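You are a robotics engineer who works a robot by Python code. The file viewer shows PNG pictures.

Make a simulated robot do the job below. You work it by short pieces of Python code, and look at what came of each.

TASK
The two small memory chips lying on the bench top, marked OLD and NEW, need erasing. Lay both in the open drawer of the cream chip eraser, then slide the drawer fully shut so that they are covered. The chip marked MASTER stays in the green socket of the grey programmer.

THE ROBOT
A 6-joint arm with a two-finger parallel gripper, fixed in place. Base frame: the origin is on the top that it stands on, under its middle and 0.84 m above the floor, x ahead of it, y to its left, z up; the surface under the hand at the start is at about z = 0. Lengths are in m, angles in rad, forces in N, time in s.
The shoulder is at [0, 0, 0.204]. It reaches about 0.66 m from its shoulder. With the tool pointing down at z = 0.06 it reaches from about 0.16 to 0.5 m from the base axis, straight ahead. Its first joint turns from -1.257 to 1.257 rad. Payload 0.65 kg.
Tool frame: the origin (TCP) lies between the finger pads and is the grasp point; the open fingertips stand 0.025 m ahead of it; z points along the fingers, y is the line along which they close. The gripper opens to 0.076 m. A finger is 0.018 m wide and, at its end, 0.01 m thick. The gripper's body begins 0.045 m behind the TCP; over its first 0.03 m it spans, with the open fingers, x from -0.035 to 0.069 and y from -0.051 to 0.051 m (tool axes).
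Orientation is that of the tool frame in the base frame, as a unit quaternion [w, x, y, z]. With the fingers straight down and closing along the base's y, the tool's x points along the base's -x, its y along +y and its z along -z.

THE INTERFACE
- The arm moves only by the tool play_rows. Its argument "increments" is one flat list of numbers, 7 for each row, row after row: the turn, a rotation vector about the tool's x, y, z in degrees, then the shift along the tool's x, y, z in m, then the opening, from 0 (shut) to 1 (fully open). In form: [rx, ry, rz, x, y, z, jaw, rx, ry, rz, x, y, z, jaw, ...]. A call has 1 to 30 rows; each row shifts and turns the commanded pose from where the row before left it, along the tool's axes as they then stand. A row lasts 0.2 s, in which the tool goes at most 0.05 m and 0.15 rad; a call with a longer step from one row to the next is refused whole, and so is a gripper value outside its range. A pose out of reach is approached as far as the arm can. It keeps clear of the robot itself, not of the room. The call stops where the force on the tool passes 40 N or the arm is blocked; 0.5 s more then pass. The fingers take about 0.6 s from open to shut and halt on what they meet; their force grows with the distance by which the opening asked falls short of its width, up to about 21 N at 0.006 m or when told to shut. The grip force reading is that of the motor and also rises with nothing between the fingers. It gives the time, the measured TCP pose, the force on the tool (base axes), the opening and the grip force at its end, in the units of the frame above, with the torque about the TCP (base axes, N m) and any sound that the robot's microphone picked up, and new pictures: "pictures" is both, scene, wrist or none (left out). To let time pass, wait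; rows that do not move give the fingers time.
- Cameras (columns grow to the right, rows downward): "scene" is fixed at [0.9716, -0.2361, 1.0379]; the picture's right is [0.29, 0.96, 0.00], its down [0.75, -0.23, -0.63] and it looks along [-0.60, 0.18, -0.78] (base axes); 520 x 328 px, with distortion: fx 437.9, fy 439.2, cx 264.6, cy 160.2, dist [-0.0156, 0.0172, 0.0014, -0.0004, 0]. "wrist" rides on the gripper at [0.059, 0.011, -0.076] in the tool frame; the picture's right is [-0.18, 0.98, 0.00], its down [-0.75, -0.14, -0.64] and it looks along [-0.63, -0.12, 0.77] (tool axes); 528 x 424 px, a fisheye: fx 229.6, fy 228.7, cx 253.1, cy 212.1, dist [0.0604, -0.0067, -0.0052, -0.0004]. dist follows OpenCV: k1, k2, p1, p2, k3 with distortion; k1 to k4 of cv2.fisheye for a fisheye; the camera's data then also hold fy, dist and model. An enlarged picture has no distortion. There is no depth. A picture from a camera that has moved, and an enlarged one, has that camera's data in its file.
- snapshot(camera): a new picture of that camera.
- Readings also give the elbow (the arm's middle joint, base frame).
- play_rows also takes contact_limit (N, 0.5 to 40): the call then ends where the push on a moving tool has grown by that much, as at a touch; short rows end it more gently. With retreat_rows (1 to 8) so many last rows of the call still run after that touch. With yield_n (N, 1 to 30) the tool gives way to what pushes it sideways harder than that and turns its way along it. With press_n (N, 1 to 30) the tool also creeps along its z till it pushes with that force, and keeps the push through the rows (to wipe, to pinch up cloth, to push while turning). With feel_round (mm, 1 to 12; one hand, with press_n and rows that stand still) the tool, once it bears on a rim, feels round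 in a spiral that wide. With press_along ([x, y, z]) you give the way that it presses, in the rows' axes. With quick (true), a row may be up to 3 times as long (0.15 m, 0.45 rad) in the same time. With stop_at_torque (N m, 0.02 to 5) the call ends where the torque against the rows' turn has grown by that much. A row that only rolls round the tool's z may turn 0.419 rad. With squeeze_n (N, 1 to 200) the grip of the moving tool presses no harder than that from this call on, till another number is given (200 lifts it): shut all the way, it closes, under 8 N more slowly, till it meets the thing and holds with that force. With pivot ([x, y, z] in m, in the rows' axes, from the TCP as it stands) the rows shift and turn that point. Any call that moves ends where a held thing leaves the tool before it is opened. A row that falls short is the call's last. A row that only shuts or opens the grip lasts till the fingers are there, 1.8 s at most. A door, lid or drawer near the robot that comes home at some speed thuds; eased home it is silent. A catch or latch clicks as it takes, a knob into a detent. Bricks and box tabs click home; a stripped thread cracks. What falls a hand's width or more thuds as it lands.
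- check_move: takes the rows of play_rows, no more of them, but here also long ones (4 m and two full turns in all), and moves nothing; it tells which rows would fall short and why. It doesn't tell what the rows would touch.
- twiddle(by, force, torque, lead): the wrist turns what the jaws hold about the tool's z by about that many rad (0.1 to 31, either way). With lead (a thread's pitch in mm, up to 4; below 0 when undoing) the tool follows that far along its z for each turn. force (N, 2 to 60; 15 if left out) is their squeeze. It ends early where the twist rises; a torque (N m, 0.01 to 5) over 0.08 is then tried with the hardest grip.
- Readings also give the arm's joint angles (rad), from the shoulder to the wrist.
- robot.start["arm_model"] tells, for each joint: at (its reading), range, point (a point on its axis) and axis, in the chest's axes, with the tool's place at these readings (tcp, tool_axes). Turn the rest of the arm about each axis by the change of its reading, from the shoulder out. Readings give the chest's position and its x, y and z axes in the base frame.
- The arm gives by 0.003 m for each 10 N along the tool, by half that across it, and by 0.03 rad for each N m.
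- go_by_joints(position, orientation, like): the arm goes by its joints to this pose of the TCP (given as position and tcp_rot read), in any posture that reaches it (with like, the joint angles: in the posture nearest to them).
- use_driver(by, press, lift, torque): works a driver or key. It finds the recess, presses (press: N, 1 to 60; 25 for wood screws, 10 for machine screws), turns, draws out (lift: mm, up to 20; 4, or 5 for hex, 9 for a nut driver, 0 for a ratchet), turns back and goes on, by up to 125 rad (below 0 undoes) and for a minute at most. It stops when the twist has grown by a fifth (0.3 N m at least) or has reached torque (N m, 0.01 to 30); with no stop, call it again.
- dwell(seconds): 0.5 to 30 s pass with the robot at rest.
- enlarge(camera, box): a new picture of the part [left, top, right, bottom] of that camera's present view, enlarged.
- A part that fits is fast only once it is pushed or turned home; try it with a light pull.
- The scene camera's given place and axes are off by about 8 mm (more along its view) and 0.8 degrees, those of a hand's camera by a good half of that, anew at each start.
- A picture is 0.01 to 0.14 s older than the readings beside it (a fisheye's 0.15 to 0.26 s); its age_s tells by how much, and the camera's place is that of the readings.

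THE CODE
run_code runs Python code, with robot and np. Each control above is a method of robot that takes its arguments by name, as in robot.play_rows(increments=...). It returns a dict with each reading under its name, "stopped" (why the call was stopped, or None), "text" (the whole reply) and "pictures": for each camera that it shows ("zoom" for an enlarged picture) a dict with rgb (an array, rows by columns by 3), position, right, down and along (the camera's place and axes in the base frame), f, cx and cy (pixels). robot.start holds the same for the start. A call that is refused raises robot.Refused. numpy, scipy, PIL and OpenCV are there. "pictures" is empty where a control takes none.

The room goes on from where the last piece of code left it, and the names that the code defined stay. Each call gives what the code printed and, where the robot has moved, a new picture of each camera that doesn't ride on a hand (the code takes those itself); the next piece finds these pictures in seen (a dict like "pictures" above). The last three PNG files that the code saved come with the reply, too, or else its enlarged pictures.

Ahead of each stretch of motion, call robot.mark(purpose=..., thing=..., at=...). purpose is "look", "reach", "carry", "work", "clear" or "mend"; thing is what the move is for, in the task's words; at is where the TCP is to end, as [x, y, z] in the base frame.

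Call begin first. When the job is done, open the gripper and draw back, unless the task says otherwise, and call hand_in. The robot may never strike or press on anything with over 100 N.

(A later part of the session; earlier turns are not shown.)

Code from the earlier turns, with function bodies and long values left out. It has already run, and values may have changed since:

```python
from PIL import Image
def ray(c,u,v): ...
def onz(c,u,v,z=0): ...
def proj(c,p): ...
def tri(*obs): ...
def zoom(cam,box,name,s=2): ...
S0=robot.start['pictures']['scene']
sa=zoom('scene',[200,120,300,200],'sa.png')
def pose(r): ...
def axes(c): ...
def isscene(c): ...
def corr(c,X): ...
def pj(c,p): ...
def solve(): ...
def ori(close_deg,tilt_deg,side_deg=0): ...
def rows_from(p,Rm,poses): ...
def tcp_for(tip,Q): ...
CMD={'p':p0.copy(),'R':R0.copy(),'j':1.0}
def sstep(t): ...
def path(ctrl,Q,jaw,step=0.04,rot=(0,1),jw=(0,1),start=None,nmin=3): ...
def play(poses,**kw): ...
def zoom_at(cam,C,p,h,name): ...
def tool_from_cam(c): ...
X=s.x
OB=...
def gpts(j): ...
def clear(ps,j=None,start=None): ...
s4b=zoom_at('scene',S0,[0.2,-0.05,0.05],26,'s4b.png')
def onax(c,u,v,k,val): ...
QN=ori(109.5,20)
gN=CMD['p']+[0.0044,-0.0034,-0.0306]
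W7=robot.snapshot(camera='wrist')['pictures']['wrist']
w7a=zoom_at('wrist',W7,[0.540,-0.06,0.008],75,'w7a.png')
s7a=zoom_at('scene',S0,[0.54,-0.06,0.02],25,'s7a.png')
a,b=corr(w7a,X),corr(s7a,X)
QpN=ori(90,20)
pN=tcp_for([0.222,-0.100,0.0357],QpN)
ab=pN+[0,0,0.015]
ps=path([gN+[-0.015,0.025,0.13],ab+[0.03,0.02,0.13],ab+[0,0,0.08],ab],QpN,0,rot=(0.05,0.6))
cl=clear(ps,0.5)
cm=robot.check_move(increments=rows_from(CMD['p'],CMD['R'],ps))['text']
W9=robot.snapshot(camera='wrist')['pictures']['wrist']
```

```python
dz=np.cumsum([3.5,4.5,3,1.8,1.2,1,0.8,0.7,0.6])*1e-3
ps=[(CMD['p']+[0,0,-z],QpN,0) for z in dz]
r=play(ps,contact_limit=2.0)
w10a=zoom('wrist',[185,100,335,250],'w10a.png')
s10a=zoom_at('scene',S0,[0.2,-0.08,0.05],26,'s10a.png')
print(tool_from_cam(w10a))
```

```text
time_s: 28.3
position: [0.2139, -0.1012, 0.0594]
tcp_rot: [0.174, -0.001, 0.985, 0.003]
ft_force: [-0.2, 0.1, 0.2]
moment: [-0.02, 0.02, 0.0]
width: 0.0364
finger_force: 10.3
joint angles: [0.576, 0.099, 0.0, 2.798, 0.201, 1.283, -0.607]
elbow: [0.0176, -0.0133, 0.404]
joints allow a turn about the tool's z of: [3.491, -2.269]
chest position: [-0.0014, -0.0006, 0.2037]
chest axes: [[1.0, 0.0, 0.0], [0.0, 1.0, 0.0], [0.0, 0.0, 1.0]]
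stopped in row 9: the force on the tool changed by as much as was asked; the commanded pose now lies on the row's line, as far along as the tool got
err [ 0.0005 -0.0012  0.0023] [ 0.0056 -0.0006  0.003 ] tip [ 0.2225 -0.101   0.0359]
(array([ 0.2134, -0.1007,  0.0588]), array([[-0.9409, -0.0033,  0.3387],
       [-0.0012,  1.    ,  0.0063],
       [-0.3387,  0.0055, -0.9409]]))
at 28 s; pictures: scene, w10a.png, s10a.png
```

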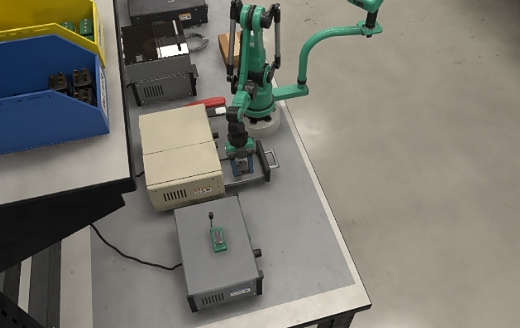

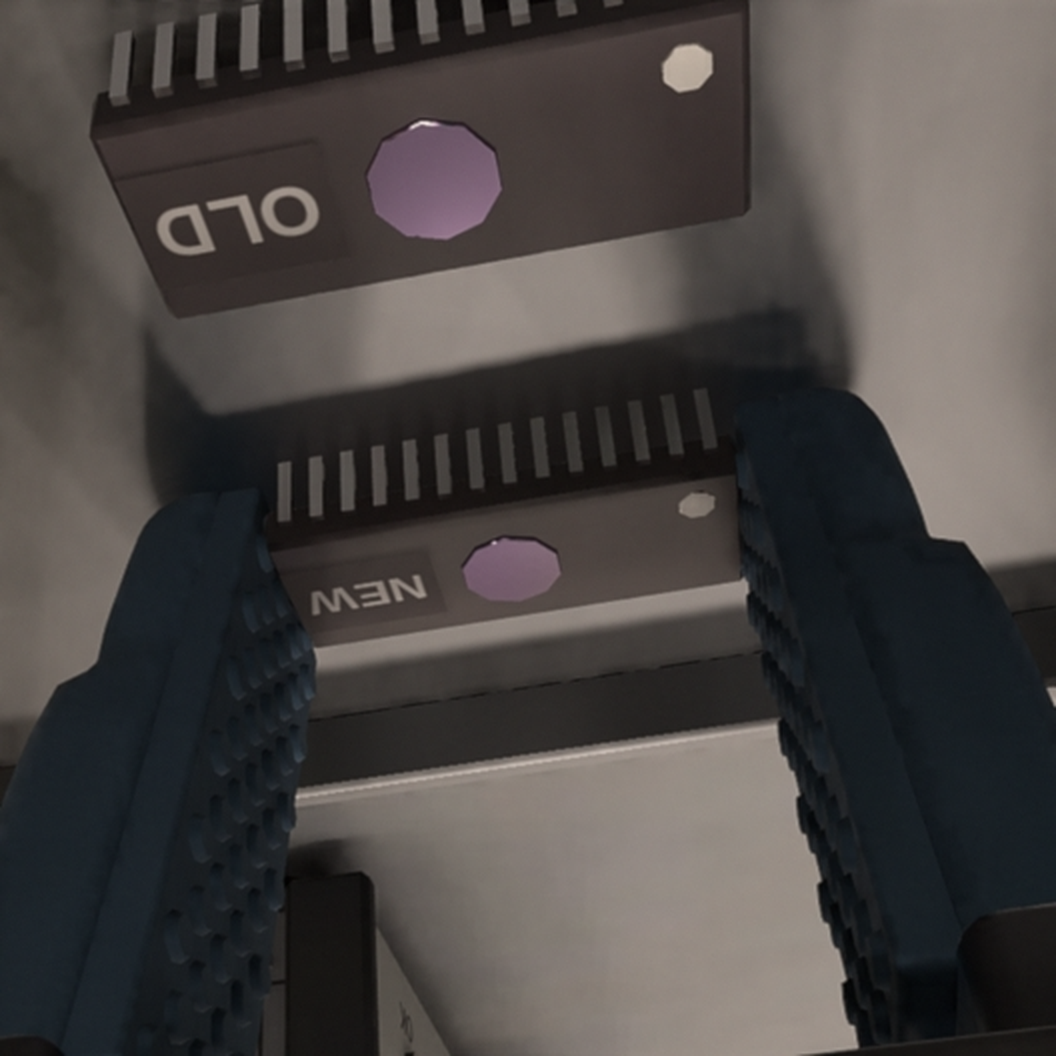

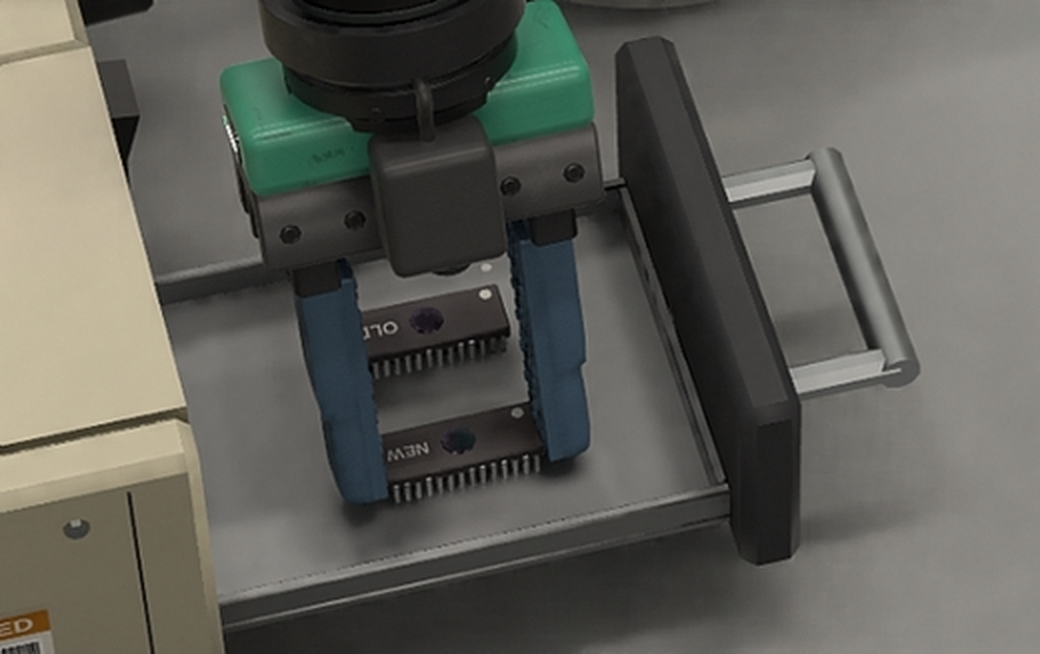

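```python
CMD.update(p=np.array([ps[-1][0][0],ps[-1][0][1],0.0590]),R=QpN,j=0)
QP=ori(90,0,8)
hp=tcp_for([0.2025,0.026,0.037],QP)
st=dict(p=CMD['p'].copy(),R=QpN,j=0.66)
ps3=path([st['p']+[-0.003,0,0.09],st['p']+[0,0.0,0.10],hp+[0,0.005,0.10],hp+[0,0.012,0.06],hp],QP,0.0,rot=(0.15,0.8),jw=(0.15,0.7),start=st,step=0.03)
cl=clear(ps3,start=st);cl2=clear(ps3[:len(ps3)*2//3],0.66,start=st);cm=robot.check_move(increments=rows_from(CMD['p'],CMD['R'],ps3+[(hp+[0,-0.14,0],QP,0)]))['text'];print(len(ps3),cl,cl2,cm)
print(np.array([np.r_[p[0],p[2]] for p in ps3]))
assert min(cl.values())>=0.008 and min(cl2.values())>=0.008 and cm.startswith('every')
robot.mark(purpose='clear',thing='memory chip marked NEW',at=[float(v) for v in CMD['p']])
r=play([(CMD['p'],QpN,0.66)])
assert r['width']>0.045
robot.mark(purpose='reach',thing='drawer of the cream chip eraser',at=[float(v) for v in hp])
r=play(ps3)
W11=robot.snapshot(camera='wrist')['pictures']['wrist']
Image.fromarray(W11['rgb']).resize((1056,848),Image.LANCZOS).save('w11.png')
s11a=zoom_at('scene',S0,[0.2,-0.06,0.06],36,'s11a.png')
```

```text
12 {'eraser': 0.02, 'plate': 0.015, 'handle': 0.01, 'wall1': 0.046, 'wall2': 0.017, 'prog': 0.09, 'knob': 0.24, 'sw': 0.29, 'eknob': 0.023, 'old': 0.019} {'eraser': 0.02, 'plate': 0.014, 'handle': 0.031, 'wall1': 0.046, 'wall2': 0.017, 'prog': 0.09, 'knob': 0.24, 'sw': 0.29, 'eknob': 0.023, 'old': 0.019} every row is in reach
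[[ 0.2132 -0.1     0.0673  0.66  ]
 [ 0.2127 -0.0998  0.0828  0.66  ]
 [ 0.2122 -0.0979  0.1038  0.63  ]
 [ 0.2113 -0.0889  0.1274  0.5111]
 [ 0.2098 -0.066   0.1431  0.3789]
 [ 0.2078 -0.0367  0.1466  0.24  ]
 [ 0.2058 -0.0076  0.1412  0.1011]
 [ 0.204   0.0168  0.1274  0.    ]
 [ 0.2029  0.0302  0.1062  0.    ]
 [ 0.2026  0.0326  0.0853  0.    ]
 [ 0.2025  0.031   0.0699  0.    ]
 [ 0.2025  0.0295  0.0618  0.    ]]
time_s: 29.0
position: [0.2139, -0.1012, 0.0594]
tcp_rot: [0.174, -0.001, 0.985, 0.003]
ft_force: [0.2, -0.2, -0.3]
mean force: [0.19, -0.16, 0.34]
moment: [0.01, 0.01, -0.02]
width: 0.0504
finger_force: 0.0
joint angles: [0.576, 0.099, 0.0, 2.798, 0.201, 1.283, -0.607]
elbow: [0.0176, -0.0133, 0.404]
joints allow a turn about the tool's z of: [3.491, -2.269]
chest position: [-0.0014, -0.0006, 0.2037]
chest axes: [[1.0, 0.0, 0.0], [0.0, 1.0, 0.0], [0.0, 0.0, 1.0]]
err [ 0.0005 -0.0012  0.0004] [ 0.0056 -0.0006  0.003 ] tip [ 0.2225 -0.101   0.0359]
time_s: 32.1
position: [0.2029, 0.0303, 0.0614]
tcp_rot: [0.001, -0.001, 0.998, -0.068]
ft_force: [-0.3, -0.3, 0.2]
moment: [-0.01, 0.03, 0.02]
width: 0.0
finger_force: 16.3
joint angles: [-0.253, 0.091, 0.0, 2.67, -0.133, 1.602, 0.25]
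elbow: [0.0143, 0.0047, 0.4017]
joints allow a turn about the tool's z of: [2.618, -3.142]
chest position: [-0.0014, -0.0006, 0.2037]
chest axes: [[1.0, 0.0, 0.0], [0.0, 1.0, 0.0], [0.0, 0.0, 1.0]]
err [ 0.0004  0.0008 -0.0004] [ 0.0036 -0.0019  0.0021] tip [0.203  0.0269 0.0366]
at 32 s; pictures: scene, w11.png, s11a.png
```

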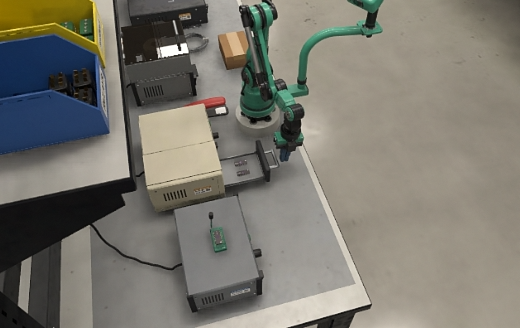

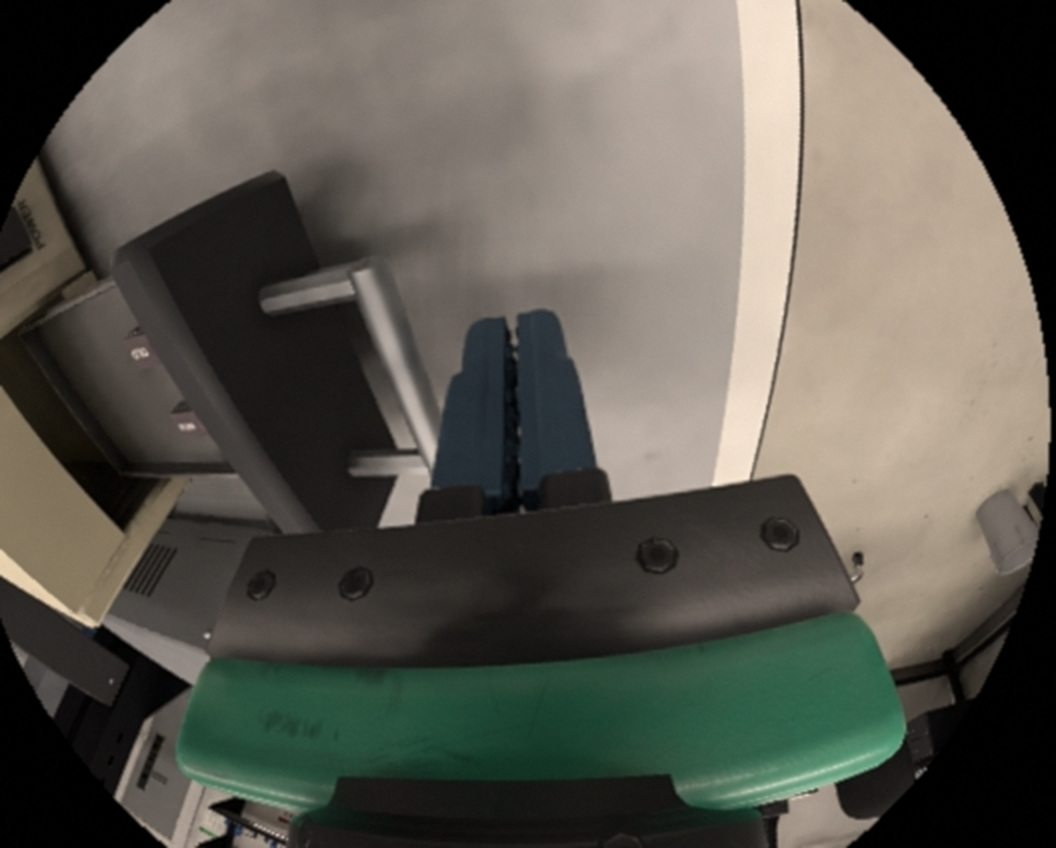

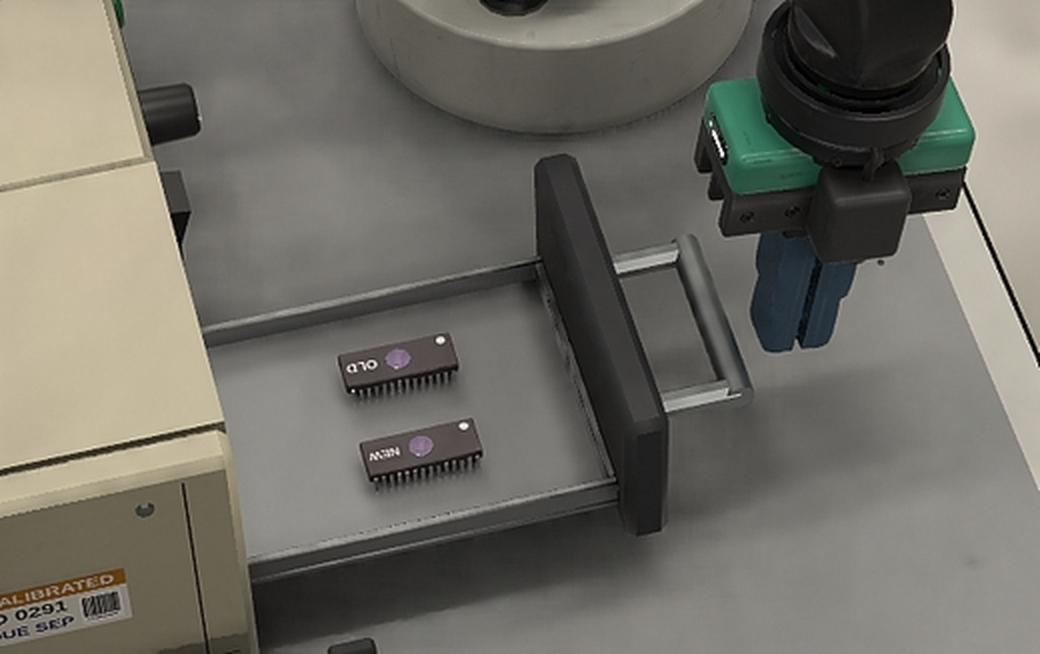

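```python
dy=np.cumsum([10]*12+[3,2,2,1.5,1.5,1,1,1,1,1,1,1])*1e-3
ps=[(hp+[0,-y,0],QP,0) for y in dy]
print({k:v for k,v in clear(ps).items() if k in('eraser','eknob','prog')})
robot.mark(purpose='work',thing='drawer of the cream chip eraser',at=[float(v) for v in hp+[0,-0.131,0]])
r=play(ps,contact_limit=8)
W12=robot.snapshot(camera='wrist')['pictures']['wrist']
Image.fromarray(W12['rgb']).resize((1056,848),Image.LANCZOS).save('w12.png')
s12a=zoom_at('scene',S0,[0.2,-0.14,0.06],30,'s12a.png')
```

```text
{'eraser': 0.019, 'prog': 0.084, 'eknob': 0.026}
time_s: 39.6
position: [0.2021, -0.105, 0.0618]
tcp_rot: [0.001, -0.002, 0.998, -0.067]
ft_force: [2.4, 6.4, -2.3]
moment: [0.1, -0.04, -0.04]
width: 0.0
finger_force: 16.8
joint angles: [0.389, 0.126, 0.0, 2.653, -0.124, 1.518, -0.389]
elbow: [0.0231, -0.0095, 0.4009]
joints allow a turn about the tool's z of: [3.316, -2.618]
chest position: [-0.0014, -0.0006, 0.2037]
chest axes: [[1.0, 0.0, 0.0], [0.0, 1.0, 0.0], [0.0, 0.0, 1.0]]
heard: click
err [-0.0004  0.0025  0.    ] [ 0.0056 -0.0017  0.0041] tip [ 0.2022 -0.1083  0.037 ]
at 40 s; pictures: scene, w12.png, s12a.png
```

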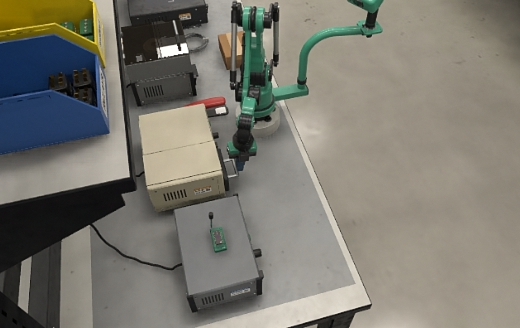

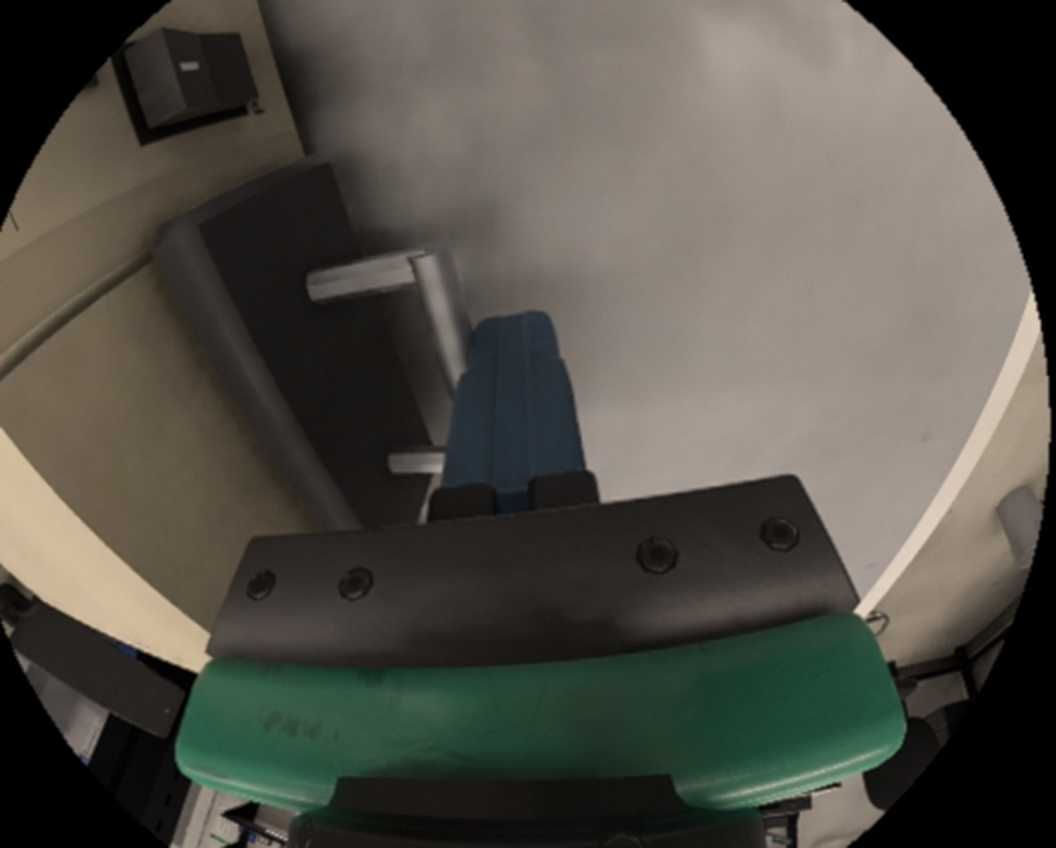

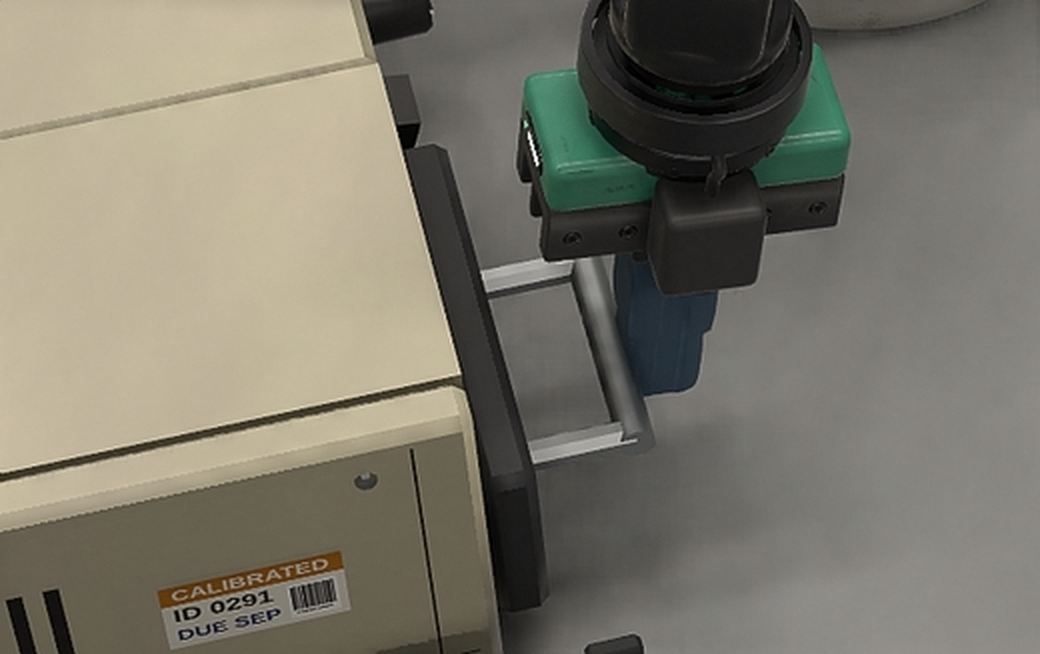

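```python
c=corr(s12a,X)
print('handle far now',onz(c,638,437,0.051),'before',onz(corr(s4b,X),777,398,0.051))
print('cover',onz(c,378,61,0.1182),onz(c,461,376,0.1182),'before',onz(corr(sa,X),224,171,0.1182),onz(corr(sa,X),287,405,0.1182))
w12a=zoom('wrist',[55,60,185,180],'w12a.png')
s12b=zoom('scene',[200,120,300,200],'s12b.png')
```

```text
handle far now [ 0.2343 -0.1186  0.051 ] before [0.2356 0.0008 0.051 ]
cover [ 0.1488 -0.1641  0.1182] [ 0.2549 -0.164   0.1182] before [ 0.1498 -0.1644  0.1182] [ 0.2549 -0.1639  0.1182]
at 40 s; pictures: w12a.png, s12b.png
```

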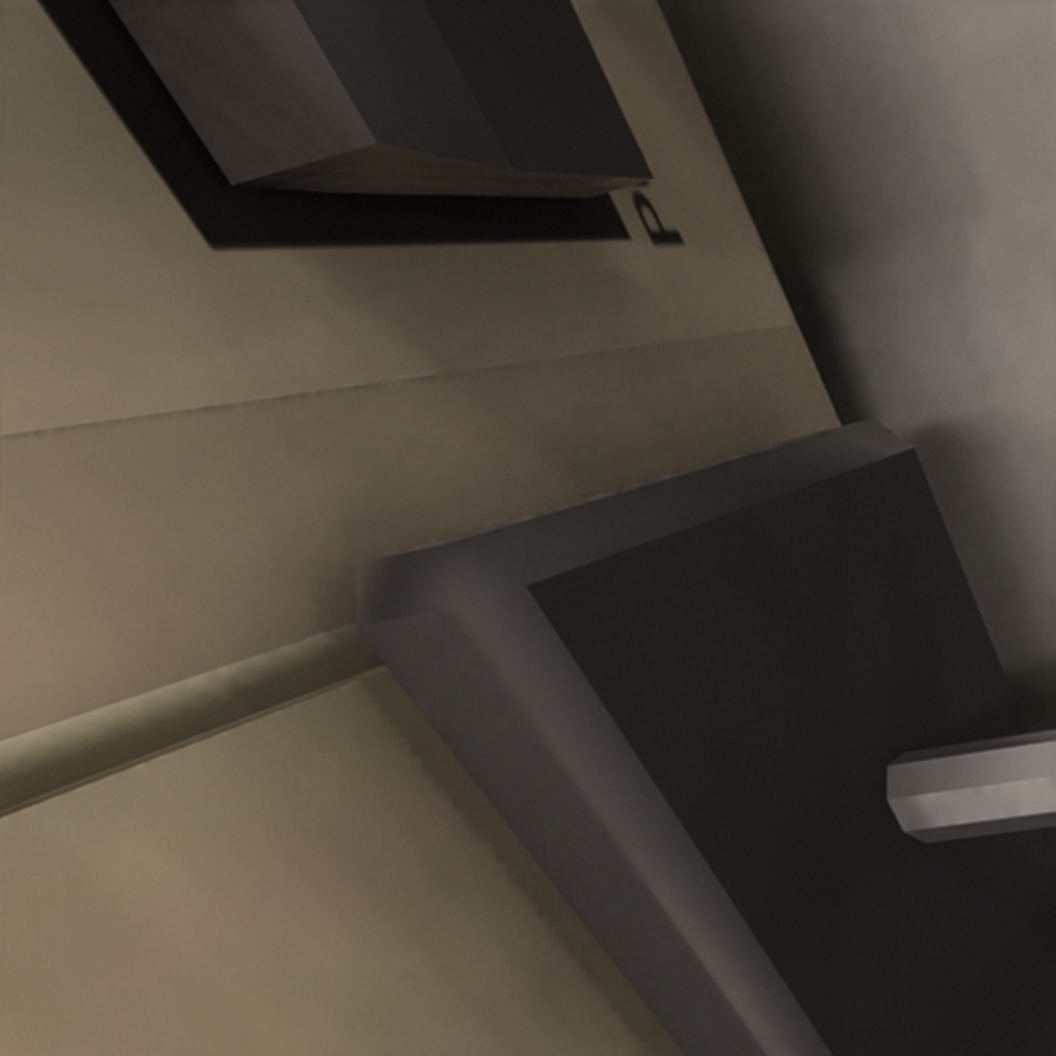

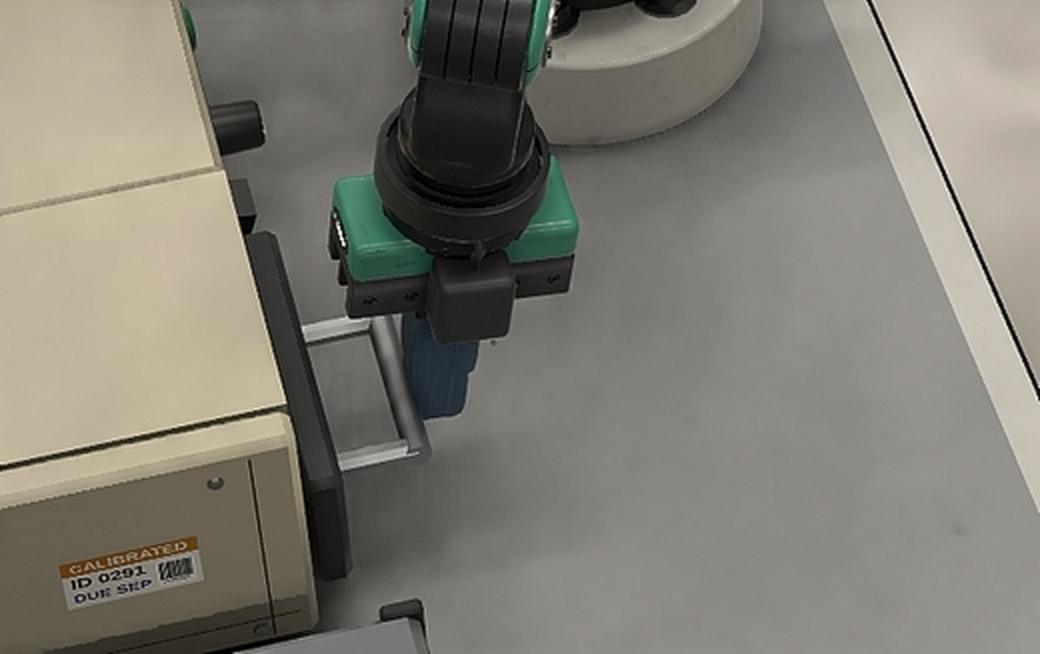

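```python
OB['plate']=([0.145,-0.165,0.01],[0.26,-0.147,0.082]);OB['handle']=([0.168,-0.15,0.044],[0.236,-0.114,0.056])
for k in('wall1','wall2','old'): OB.pop(k)
end=np.array([0.215,-0.03,0.19])
ps=path([CMD['p']+[0,0.06,0.005],end],ori(90,0),1.0,rot=(0.2,1),jw=(0.45,1),step=0.035)
print(clear(ps[2:],start=dict(p=ps[1][0],R=ps[1][1],j=0)),robot.check_move(increments=rows_from(CMD['p'],CMD['R'],ps))['text'])
robot.mark(purpose='clear',thing='drawer of the cream chip eraser',at=[float(v) for v in end])
r=play(ps)
W13=robot.snapshot(camera='wrist')['pictures']['wrist']
Image.fromarray(W13['rgb']).resize((1056,848),Image.LANCZOS).save('w13.png')
s13a=zoom_at('scene',S0,[0.2,-0.14,0.06],30,'s13a.png')
s13c=zoom('scene',[170,190,280,310],'s13c.png')
```

```text
{'eraser': 0.056, 'plate': 0.062, 'handle': 0.03, 'prog': 0.101, 'knob': 0.239, 'sw': 0.289, 'eknob': 0.062} every row is in reach
time_s: 41.4
position: [0.2134, -0.0289, 0.1891]
tcp_rot: [0.002, 0.0, 1.0, 0.001]
ft_force: [0.9, 0.3, 0.1]
moment: [-0.06, 0.01, 0.02]
width: 0.0761
finger_force: 0.0
joint angles: [0.134, -0.431, 0.0, 1.723, 0.0, 1.567, -0.134]
elbow: [-0.082, 0.0109, 0.3873]
joints allow a turn about the tool's z of: [3.142, -2.793]
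chest position: [-0.0014, -0.0006, 0.2037]
chest axes: [[1.0, 0.0, 0.0], [0.0, 1.0, 0.0], [0.0, 0.0, 1.0]]
err [-0.0016  0.0011 -0.0009] [ 0.002 -0.004  0.   ] tip [ 0.2135 -0.0289  0.1641]
at 41 s; pictures: scene, w13.png, s13a.png, s13c.png
```

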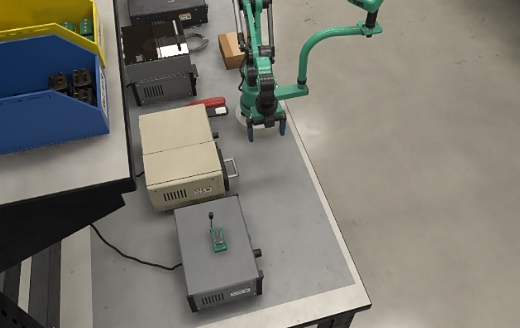

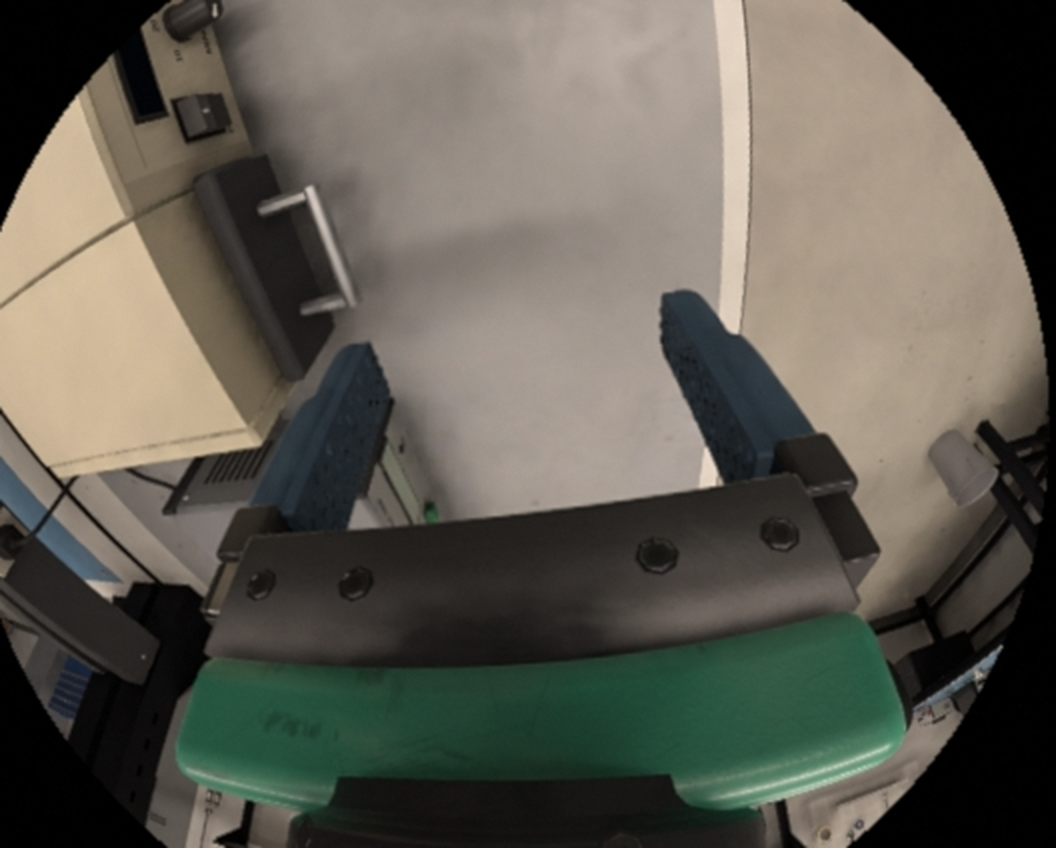

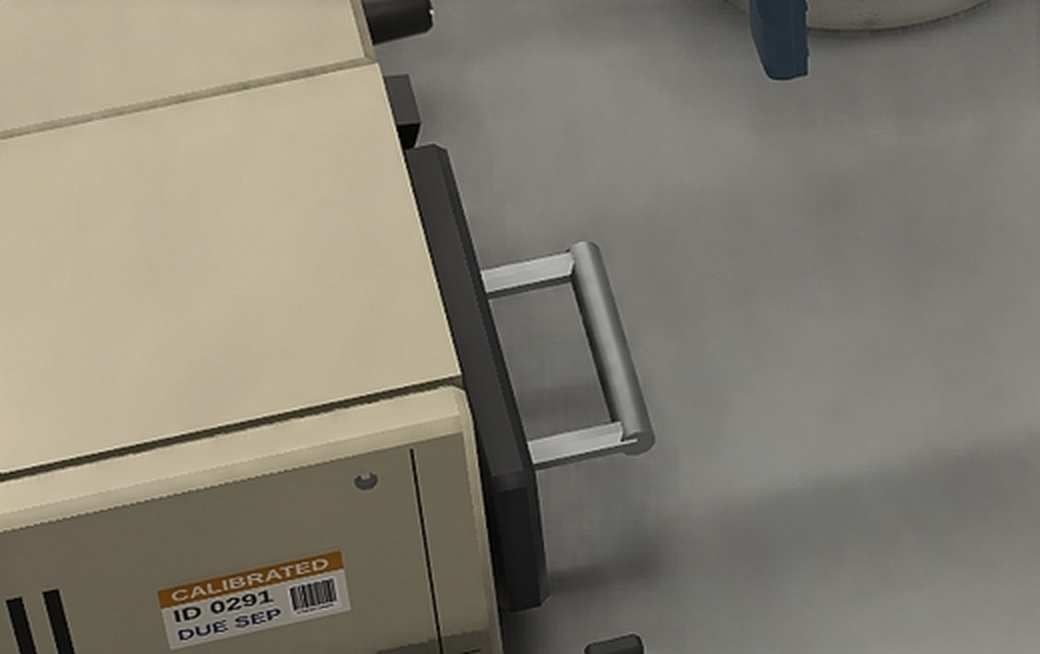

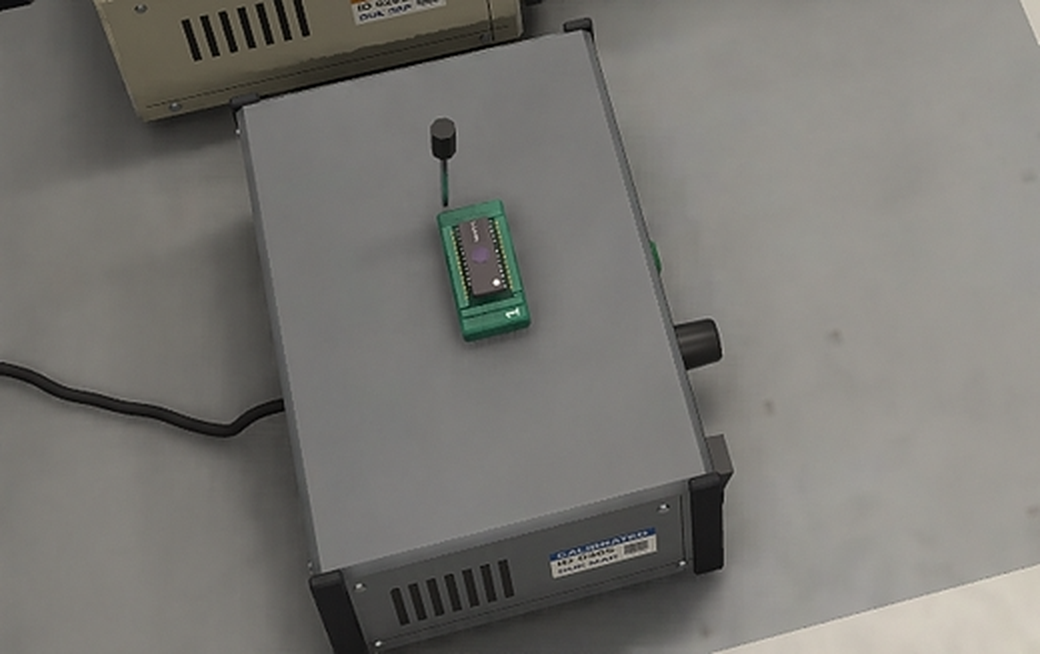

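Request:
hand_in()

```text
Handed in.
```

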